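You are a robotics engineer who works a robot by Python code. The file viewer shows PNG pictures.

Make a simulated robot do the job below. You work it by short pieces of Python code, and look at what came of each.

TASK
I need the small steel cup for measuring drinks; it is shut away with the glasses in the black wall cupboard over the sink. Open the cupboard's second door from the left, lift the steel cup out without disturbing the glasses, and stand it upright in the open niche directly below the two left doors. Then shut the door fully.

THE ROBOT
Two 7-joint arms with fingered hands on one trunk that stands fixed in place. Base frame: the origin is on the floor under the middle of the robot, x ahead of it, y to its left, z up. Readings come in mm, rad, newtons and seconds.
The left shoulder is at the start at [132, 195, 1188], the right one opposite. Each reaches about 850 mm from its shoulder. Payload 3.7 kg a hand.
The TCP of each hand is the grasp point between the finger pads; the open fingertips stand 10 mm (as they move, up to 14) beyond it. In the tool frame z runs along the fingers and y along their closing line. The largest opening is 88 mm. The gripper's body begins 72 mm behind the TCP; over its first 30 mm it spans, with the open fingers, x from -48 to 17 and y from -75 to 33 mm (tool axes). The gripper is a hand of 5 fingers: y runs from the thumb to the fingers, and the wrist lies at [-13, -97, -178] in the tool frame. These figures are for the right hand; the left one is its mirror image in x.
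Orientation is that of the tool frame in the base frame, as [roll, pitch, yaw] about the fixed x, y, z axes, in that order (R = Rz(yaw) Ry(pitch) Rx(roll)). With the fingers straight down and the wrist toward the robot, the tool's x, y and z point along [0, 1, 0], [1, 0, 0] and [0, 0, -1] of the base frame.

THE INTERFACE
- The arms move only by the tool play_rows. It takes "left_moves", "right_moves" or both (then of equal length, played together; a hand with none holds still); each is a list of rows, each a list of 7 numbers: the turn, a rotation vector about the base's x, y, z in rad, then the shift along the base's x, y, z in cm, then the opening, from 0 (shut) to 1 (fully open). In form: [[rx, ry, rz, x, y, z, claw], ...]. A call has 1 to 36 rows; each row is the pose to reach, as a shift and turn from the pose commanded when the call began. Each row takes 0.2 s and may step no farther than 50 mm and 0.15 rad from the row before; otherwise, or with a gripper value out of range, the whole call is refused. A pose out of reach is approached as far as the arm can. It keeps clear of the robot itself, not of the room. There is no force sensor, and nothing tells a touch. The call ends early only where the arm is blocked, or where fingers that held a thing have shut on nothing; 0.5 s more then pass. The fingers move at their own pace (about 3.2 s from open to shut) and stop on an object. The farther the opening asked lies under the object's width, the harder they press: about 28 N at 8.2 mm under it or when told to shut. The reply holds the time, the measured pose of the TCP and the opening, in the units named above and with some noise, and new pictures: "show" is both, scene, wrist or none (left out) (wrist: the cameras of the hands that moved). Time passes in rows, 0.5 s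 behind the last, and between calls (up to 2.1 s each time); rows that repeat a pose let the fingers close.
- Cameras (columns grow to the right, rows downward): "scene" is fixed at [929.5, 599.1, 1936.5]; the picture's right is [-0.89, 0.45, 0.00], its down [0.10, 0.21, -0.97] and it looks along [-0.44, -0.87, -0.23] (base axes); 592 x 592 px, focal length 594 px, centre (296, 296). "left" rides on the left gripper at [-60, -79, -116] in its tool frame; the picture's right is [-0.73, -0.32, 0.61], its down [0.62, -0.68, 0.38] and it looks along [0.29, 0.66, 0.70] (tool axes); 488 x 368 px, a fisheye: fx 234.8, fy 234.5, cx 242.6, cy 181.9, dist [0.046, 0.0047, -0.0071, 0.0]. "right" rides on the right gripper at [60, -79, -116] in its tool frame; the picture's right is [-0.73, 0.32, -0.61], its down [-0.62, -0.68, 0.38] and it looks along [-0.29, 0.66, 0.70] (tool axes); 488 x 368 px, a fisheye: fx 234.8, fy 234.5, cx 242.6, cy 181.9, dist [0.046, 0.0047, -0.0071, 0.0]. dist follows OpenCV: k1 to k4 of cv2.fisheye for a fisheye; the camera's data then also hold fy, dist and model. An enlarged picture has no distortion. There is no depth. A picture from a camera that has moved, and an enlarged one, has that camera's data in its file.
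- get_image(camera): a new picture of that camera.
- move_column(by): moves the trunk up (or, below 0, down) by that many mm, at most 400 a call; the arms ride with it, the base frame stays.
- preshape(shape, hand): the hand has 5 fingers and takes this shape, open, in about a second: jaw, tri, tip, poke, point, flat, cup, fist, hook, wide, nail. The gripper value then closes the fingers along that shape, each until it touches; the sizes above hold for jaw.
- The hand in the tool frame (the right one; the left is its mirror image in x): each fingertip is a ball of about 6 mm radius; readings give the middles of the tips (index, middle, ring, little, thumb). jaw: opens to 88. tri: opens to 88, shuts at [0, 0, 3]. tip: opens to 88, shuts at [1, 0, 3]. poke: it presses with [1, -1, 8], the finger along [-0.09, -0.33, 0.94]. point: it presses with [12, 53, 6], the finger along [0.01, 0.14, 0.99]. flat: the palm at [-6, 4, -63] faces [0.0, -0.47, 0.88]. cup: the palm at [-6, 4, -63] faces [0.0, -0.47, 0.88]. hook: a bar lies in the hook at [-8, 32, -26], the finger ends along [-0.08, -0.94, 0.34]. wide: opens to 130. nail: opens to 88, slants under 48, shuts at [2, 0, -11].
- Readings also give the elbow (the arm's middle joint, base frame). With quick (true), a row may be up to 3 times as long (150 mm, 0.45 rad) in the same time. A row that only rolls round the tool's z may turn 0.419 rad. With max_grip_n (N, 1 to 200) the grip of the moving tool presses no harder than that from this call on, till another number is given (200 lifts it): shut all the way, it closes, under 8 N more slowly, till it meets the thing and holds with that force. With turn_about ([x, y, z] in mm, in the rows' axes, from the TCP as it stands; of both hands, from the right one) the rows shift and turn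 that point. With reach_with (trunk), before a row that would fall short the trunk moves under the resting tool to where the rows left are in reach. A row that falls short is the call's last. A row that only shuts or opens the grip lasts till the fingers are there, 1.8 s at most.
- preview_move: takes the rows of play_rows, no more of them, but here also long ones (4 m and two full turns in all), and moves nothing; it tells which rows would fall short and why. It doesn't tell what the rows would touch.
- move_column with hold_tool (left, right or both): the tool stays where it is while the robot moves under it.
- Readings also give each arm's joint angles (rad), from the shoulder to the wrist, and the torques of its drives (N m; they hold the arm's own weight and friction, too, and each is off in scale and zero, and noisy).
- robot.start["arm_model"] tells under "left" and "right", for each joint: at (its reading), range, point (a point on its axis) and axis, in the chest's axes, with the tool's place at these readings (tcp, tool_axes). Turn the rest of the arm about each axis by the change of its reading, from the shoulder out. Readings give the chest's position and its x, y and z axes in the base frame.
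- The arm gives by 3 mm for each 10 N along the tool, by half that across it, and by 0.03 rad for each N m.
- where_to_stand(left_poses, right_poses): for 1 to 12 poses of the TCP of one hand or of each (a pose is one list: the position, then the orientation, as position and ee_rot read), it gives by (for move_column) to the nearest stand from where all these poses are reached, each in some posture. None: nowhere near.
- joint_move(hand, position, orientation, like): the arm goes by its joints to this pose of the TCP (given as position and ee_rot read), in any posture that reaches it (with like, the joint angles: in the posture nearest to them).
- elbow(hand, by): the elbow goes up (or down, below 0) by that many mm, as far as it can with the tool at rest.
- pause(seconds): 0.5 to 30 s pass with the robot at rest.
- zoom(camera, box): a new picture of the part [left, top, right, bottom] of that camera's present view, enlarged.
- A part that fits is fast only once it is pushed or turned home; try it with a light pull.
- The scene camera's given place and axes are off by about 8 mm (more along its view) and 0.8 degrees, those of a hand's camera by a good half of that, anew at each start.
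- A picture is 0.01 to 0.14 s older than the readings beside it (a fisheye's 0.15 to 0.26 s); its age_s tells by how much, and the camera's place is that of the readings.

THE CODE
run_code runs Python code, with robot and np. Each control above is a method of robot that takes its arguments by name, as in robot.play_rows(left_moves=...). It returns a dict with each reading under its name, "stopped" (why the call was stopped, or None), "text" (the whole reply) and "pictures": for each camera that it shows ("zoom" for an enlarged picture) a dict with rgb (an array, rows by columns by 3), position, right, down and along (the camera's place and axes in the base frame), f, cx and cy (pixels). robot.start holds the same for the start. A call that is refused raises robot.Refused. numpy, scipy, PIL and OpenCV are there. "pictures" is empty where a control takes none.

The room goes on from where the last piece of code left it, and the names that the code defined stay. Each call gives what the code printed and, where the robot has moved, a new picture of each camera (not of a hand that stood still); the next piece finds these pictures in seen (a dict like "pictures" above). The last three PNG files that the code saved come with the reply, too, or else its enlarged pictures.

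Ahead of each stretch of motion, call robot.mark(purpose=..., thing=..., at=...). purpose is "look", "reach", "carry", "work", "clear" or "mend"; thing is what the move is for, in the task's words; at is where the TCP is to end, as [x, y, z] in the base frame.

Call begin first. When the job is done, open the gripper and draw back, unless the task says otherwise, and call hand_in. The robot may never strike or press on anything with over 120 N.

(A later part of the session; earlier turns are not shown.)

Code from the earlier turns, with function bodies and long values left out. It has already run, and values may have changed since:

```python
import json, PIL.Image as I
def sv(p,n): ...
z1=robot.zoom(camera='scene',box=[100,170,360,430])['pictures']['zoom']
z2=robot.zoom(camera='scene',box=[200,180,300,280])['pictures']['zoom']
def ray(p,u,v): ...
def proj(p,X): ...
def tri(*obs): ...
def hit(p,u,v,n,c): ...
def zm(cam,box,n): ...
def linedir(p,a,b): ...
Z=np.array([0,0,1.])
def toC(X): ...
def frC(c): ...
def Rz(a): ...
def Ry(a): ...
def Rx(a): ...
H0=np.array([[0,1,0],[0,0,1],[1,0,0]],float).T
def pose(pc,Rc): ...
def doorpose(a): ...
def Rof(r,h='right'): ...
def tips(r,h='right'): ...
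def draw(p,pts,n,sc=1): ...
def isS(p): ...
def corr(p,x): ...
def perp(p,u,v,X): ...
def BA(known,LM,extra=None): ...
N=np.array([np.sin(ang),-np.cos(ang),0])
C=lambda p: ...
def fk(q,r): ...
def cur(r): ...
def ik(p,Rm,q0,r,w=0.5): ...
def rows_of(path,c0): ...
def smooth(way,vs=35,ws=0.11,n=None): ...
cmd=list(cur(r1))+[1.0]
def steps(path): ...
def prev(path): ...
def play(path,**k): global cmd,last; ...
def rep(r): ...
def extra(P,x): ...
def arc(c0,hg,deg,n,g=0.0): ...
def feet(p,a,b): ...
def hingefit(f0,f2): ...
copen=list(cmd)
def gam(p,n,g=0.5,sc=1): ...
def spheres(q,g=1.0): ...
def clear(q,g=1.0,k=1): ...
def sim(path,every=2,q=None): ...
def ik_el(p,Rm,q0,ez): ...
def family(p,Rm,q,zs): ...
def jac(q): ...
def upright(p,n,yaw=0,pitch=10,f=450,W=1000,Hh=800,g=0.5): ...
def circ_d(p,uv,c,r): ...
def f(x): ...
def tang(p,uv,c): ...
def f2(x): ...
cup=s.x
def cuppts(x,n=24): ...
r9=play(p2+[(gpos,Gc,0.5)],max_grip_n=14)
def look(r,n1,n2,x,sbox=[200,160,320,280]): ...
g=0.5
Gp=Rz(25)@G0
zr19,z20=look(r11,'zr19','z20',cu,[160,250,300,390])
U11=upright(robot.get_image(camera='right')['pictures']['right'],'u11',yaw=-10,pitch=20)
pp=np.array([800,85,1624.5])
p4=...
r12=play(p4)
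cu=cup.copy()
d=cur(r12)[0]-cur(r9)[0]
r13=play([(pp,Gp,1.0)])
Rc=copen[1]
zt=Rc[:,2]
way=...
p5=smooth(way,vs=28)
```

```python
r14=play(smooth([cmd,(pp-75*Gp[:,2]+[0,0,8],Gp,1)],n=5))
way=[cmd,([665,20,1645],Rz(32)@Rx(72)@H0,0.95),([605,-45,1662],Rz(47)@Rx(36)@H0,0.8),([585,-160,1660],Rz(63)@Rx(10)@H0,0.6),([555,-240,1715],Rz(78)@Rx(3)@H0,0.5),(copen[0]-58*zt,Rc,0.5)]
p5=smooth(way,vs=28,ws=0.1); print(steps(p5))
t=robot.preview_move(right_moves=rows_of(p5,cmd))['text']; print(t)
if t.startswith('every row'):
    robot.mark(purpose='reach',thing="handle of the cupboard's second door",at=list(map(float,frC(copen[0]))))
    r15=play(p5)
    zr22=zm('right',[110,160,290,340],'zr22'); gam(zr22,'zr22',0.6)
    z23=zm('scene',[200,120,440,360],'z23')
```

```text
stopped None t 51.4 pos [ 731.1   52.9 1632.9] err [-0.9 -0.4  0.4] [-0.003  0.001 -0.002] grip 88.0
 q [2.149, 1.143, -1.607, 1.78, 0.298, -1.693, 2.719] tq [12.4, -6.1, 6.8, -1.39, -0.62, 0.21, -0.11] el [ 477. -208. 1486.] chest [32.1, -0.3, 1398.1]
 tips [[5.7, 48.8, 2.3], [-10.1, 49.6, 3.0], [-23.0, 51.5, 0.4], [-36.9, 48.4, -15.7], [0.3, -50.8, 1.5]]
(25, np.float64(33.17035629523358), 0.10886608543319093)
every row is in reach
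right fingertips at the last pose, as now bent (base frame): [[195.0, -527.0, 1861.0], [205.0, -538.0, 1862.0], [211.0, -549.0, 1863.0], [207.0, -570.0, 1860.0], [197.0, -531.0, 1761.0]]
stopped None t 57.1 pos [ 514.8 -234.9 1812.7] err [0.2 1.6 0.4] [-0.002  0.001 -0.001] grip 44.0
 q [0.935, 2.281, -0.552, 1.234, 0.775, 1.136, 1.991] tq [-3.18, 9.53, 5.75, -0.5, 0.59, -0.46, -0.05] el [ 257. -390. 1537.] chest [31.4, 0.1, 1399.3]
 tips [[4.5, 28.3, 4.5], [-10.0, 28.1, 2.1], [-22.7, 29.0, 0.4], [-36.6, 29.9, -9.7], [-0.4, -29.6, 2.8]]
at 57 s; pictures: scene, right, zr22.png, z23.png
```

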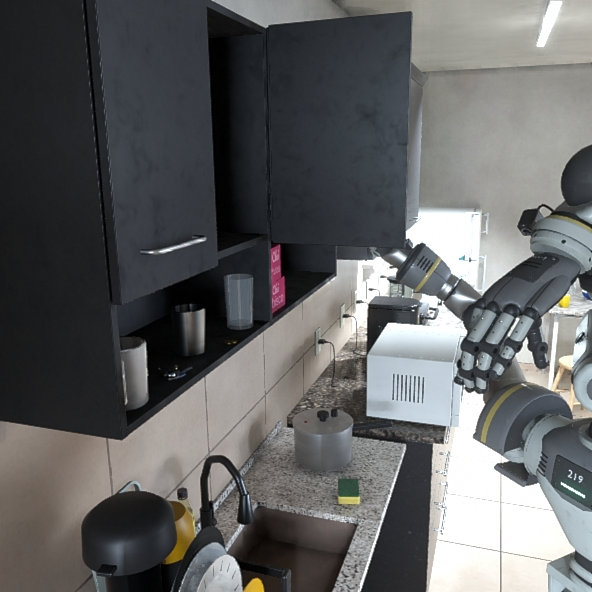

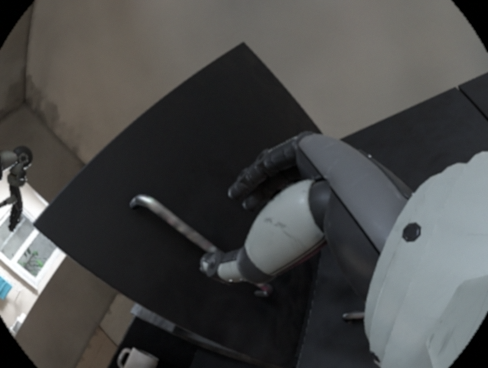

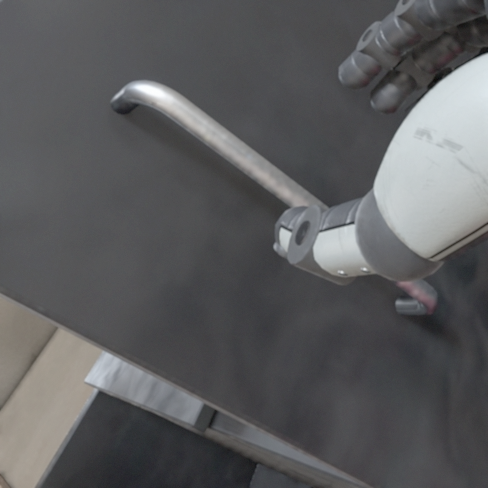

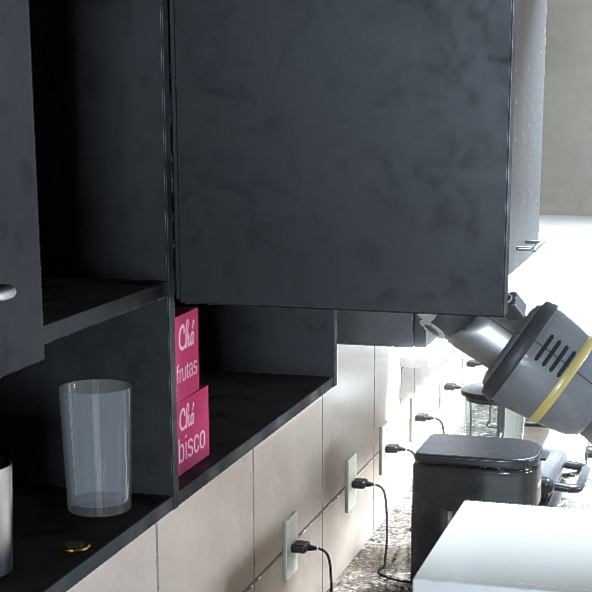

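```python
f4=feet(zr22,(122,104),(399,305))
hg=np.array([709.5,-173.5,0]); cl=np.array([694,15,1812.3])
def dp(a): return hg+Rz(a)@(cl-hg),Rz(a)@H0
P,Rm=dp(88)
r16=play(smooth([cmd,(P,Rm,0.3)],n=6)+[(P,Rm,0.0)],max_grip_n=20)
zr23=zm('right',[130,130,310,310],'zr23'); gam(zr23,'zr23',0.7)
pc=arc(cmd,hg,-87,24); t=robot.preview_move(right_moves=rows_of(pc,cmd))['text']; print(t)
if t.startswith('every row') and not r16['stopped']:
    robot.mark(purpose='work',thing="cupboard's second door from the left",at=list(map(float,frC([699,15,1812]))))
    r17=play(pc)
    z24=zm('scene',[215,170,325,280],'z24'); zr24=zm('right',[130,130,310,310],'zr24'); gam(zr24,'zr24',0.7)
```

```text
[array([ 465.929, -160.507, 1811.   ]), array([ 620.72 , -164.924, 1811.   ])] 154.85408646856456 88.36562328891796
stopped None t 61.6 pos [ 520.8 -182.4 1813. ] err [0.2 0.  0.7] [ 0.004 -0.001  0.003] grip 0.2
 q [0.876, 2.243, -0.48, 1.33, 0.831, 1.072, 1.918] tq [-0.38, 11.82, 8.21, -2.27, 1.66, -1.07, 0.2] el [ 267. -386. 1544.] chest [33.6, -1.0, 1398.2]
 tips [[3.1, 0.5, 1.0], [-8.5, -1.6, 0.9], [-23.0, 1.1, 0.5], [-36.0, 4.5, -9.6], [-0.4, -6.0, 2.4]]
every row is in reach
right fingertips at the last pose, as now bent (base frame): [[501.0, -477.0, 1813.0], [494.0, -485.0, 1811.0], [483.0, -495.0, 1813.0], [466.0, -498.0, 1817.0], [500.0, -480.0, 1806.0]]
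stopped None t 66.8 pos [ 692.6   14.5 1812.3] err [ 1.9 -0.2  0. ] [ 0.002 -0.006  0.004] grip 0.1
 q [-0.012, 2.238, 0.452, 1.67, 0.133, -1.065, 1.616] tq [9.22, 13.43, 8.28, -2.98, -1.13, 0.22, 0.16] el [ 376. -258. 1614.] chest [32.8, -1.6, 1397.7]
 tips [[3.5, 1.6, 2.6], [-8.5, -1.6, 0.9], [-22.5, -0.4, -3.0], [-36.4, 6.2, -10.5], [-0.3, -3.7, 1.3]]
at 67 s; pictures: scene, right, zr23.png, z24.png, zr24.png
```

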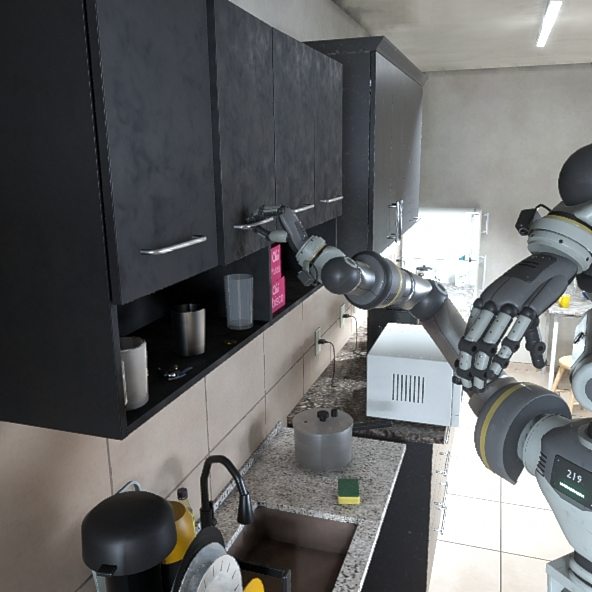

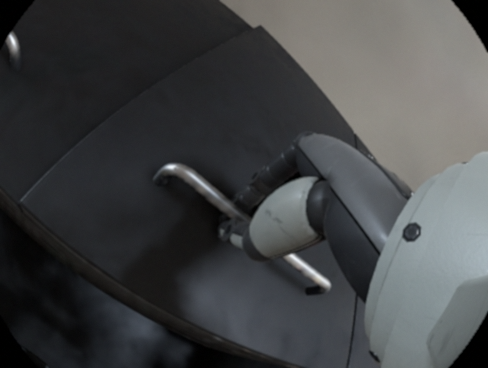

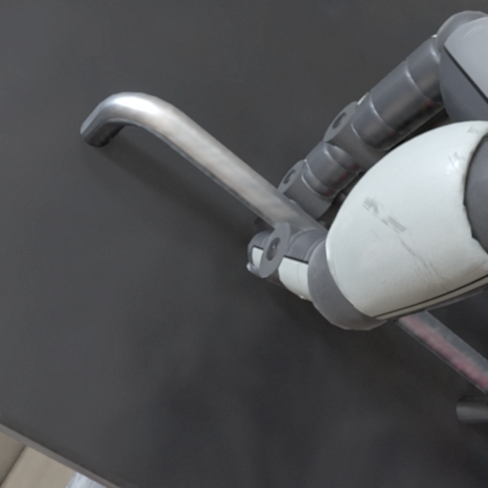

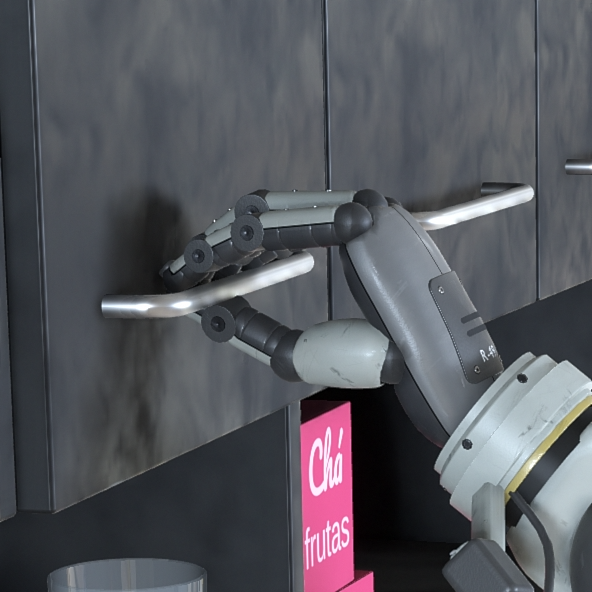

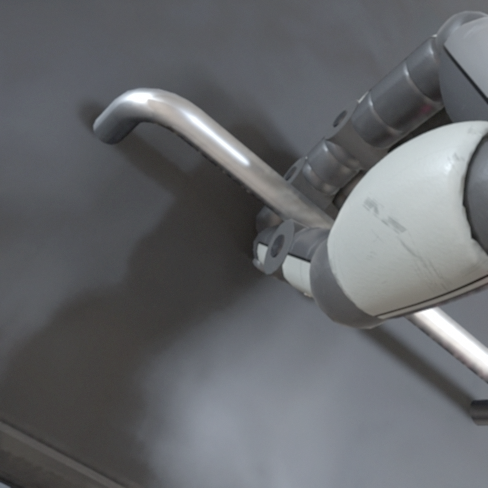

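```python
r18=play([(np.array([n,15,1812.3]),Rz(a)@H0,0.0) for n,a in [(693.5,0.7),(696,0.4),(698,0.1),(699.5,0)]])
z25=zm('scene',[215,170,325,280],'z25')
```

```text
stopped None t 67.8 pos [ 699.5   15.2 1811.8] err [ 0.   0.2 -0.5] [-0.001 -0.002  0.003] grip 0.1
 q [-0.037, 2.251, 0.456, 1.639, 0.134, -1.063, 1.62] tq [9.47, 11.96, 7.24, -3.98, -0.98, 0.27, 0.09] el [ 375. -253. 1616.] chest [32.3, 0.3, 1396.9]
 tips [[3.5, 1.6, 2.6], [-8.5, -1.6, 0.9], [-22.5, -0.4, -3.0], [-36.1, 4.7, -10.3], [-0.3, -3.7, 1.3]]
at 68 s; pictures: scene, right, z25.png
```

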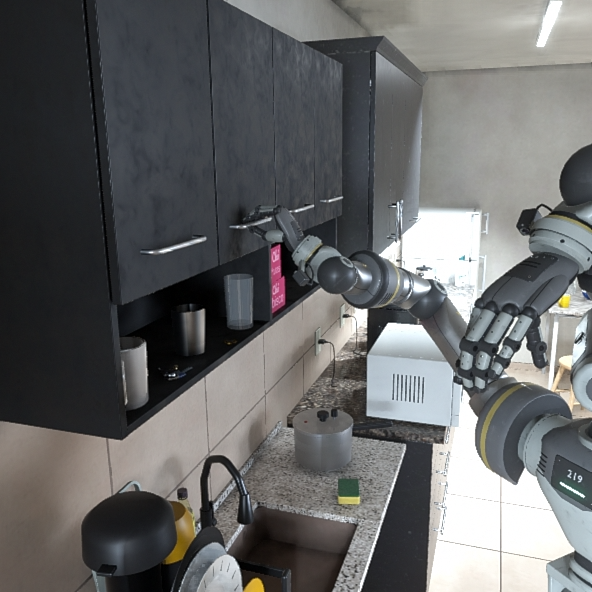

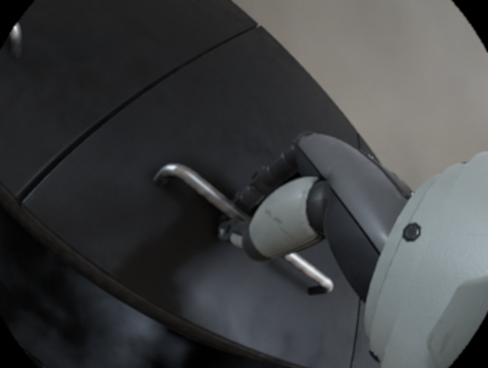

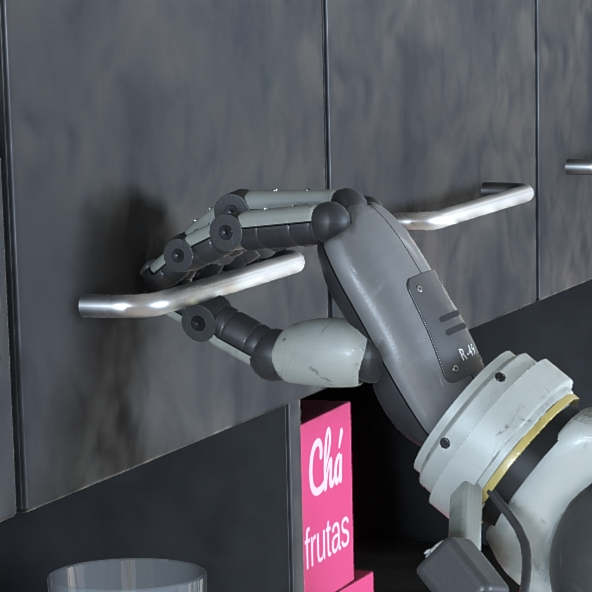

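```python
robot.mark(purpose='clear',thing="handle of the cupboard's second door",at=list(map(float,frC([560,0,1780]))))
P=np.array([700.5,15,1812.3])
r19=play([(P,H0,0.06),(P,H0,0.5)])
z26=zm('scene',[200,180,300,280],'z26')
I.fromarray(np.hstack([z2['rgb'][200:560,40:330],z26['rgb'][200:560,40:330]])).resize((1160,720)).save('cmp.png')
for zz in (z2,z26): print(zz['rgb'][440:460,98:122].mean((0,2)).round())
```

```text
stopped None t 69.7 pos [ 698.8   14.6 1813. ] err [-1.7 -0.4  0.7] [-0.     0.     0.005] grip 50.6
 q [-0.037, 2.251, 0.454, 1.634, 0.138, -1.059, 1.618] tq [8.2, 10.71, 5.41, -4.05, -0.34, -0.18, -0.07] el [ 375. -253. 1616.] chest [31.8, 0.7, 1397.2]
 tips [[4.3, 32.7, 2.7], [-9.6, 32.5, 2.9], [-22.8, 27.8, 0.3], [-34.2, 30.4, -10.1], [0.0, -31.2, 3.0]]
[86. 86. 85. 85. 85. 89. 71. 26. 18. 30. 36. 28. 30. 37. 51. 72. 84. 74. 74. 76. 78. 78. 79. 80.]
[87. 87. 86. 86. 86. 90. 71. 27. 20. 32. 38. 30. 32. 38. 53. 74. 85. 75. 75. 77. 78. 78. 79. 78.]
at 70 s; pictures: scene, right, z26.png, cmp.png
```

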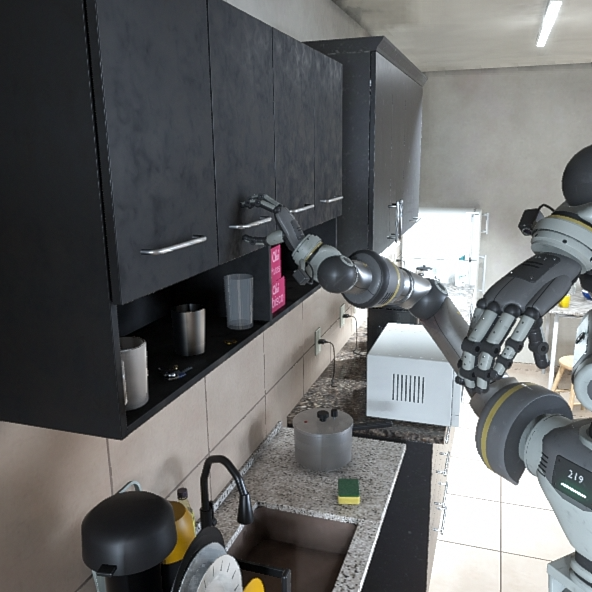

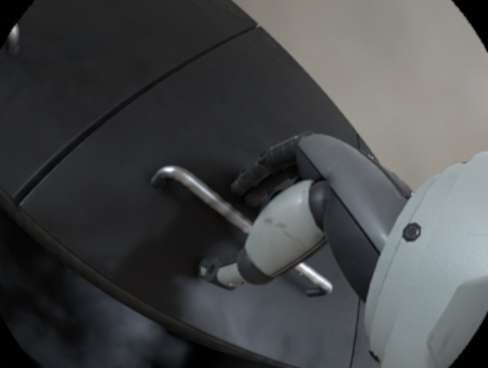

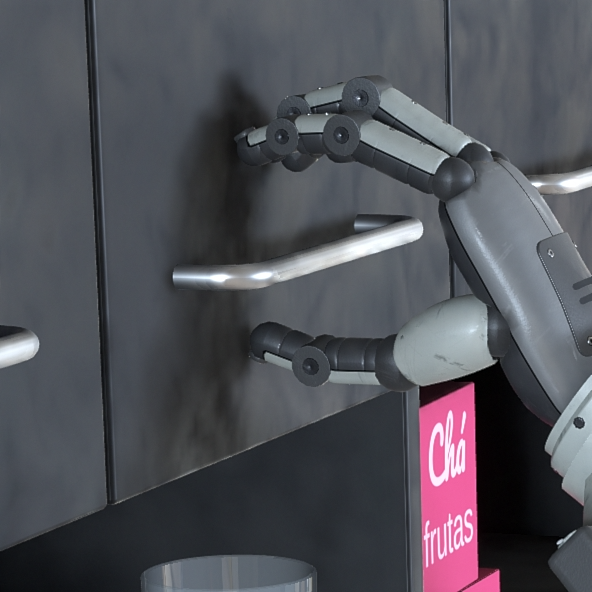

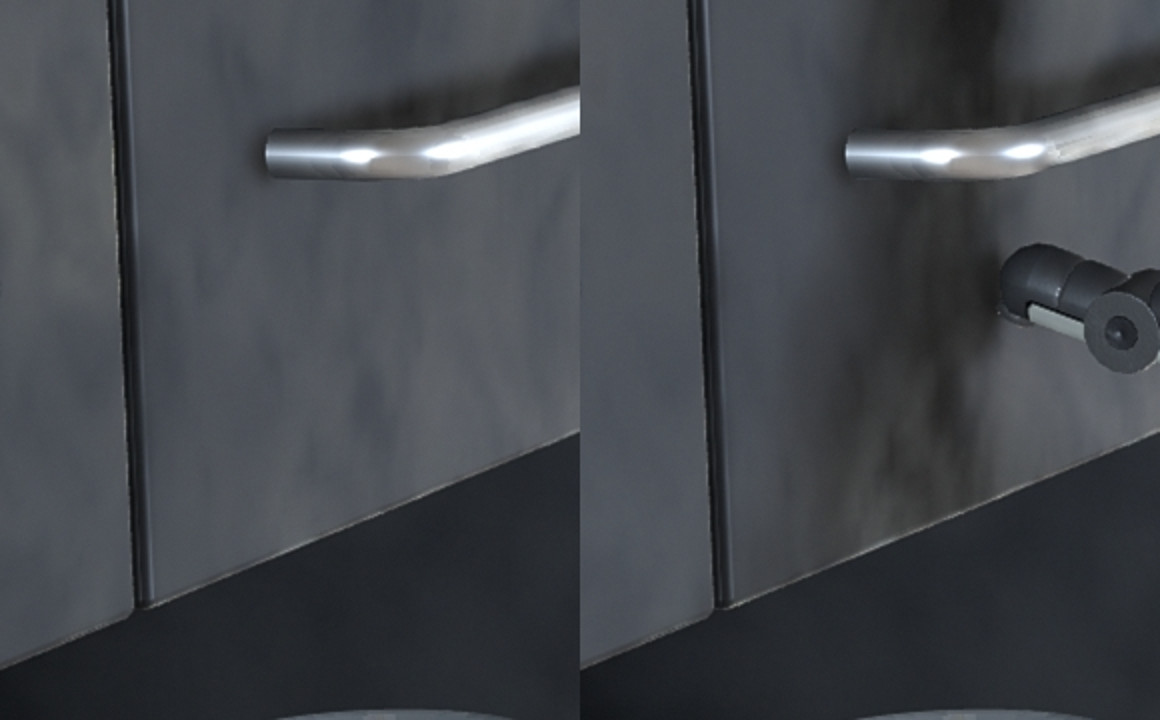

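```python
r20=play(smooth([cmd,([650,15,1812],H0,0.65),([560,0,1780],H0,1.0)],n=10))
z27=zm('scene',[200,180,300,280],'z27')
for zz in (z2,z27): print(zz['rgb'][440:460,98:122].mean((0,2)).round())
z28=zm('scene',[100,170,360,430],'z28')
I.fromarray(np.hstack([z1['rgb'],z28['rgb']])).save('cmp.png')
```

```text
stopped None t 72.8 pos [ 559.3    0.  1780.5] err [-0.7  0.   0.5] [-0.001  0.001  0.003] grip 81.5
 q [0.29, 2.206, 0.415, 2.129, 0.293, -1.388, 1.48] tq [4.15, 8.54, 4.54, -4.18, -0.66, -0.12, -0.02] el [ 335. -307. 1603.] chest [32.3, 0.2, 1397.0]
 tips [[5.0, 49.1, 2.1], [-8.6, 50.0, 3.4], [-22.7, 50.1, 0.6], [-35.9, 48.0, -16.5], [0.0, -50.1, 1.3]]
[86. 86. 85. 85. 85. 89. 71. 26. 18. 30. 36. 28. 30. 37. 51. 72. 84. 74. 74. 76. 78. 78. 79. 80.]
[77. 77. 76. 75. 75. 80. 71. 28. 20. 28. 38. 30. 29. 31. 39. 52. 63. 62. 60. 61. 62. 63. 63. 63.]
at 73 s; pictures: scene, right, z27.png, z28.png, cmp.png
```

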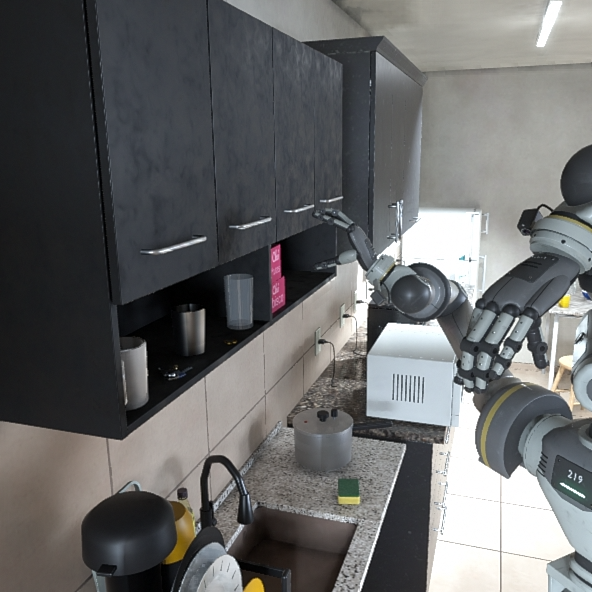

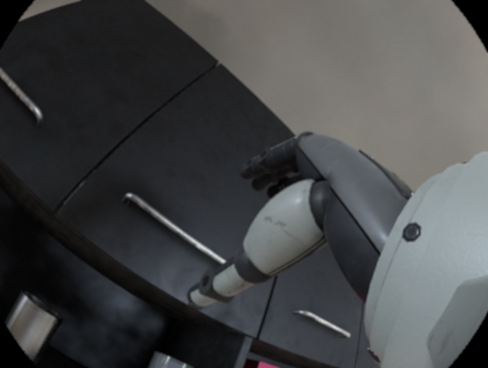

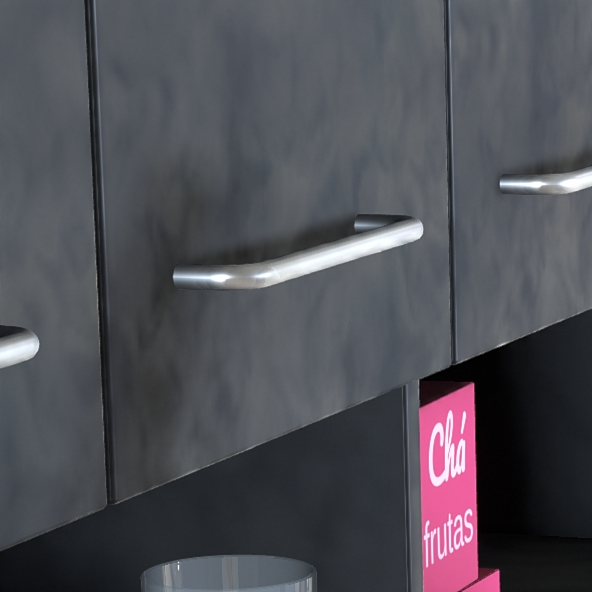

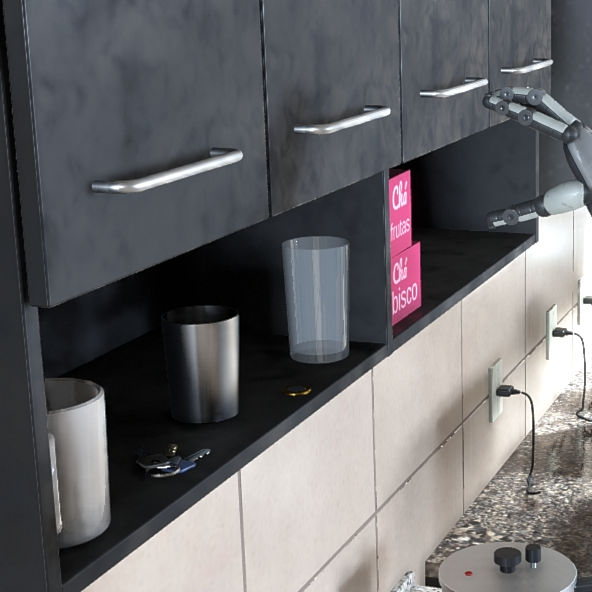

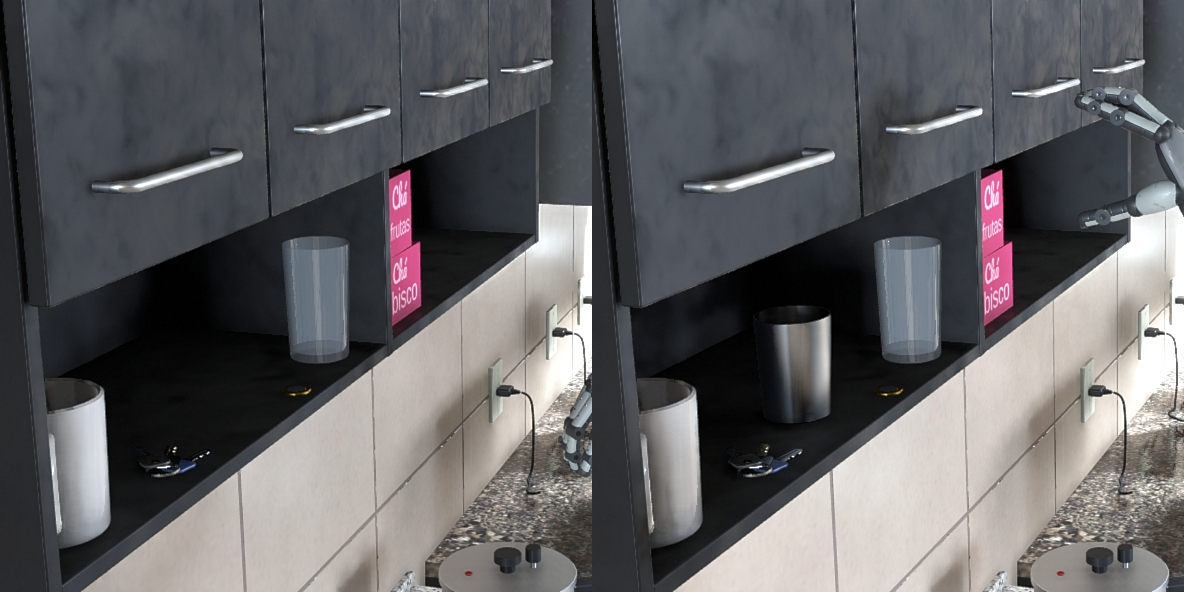

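Request:
hand_in()

```text
Handed in.
```

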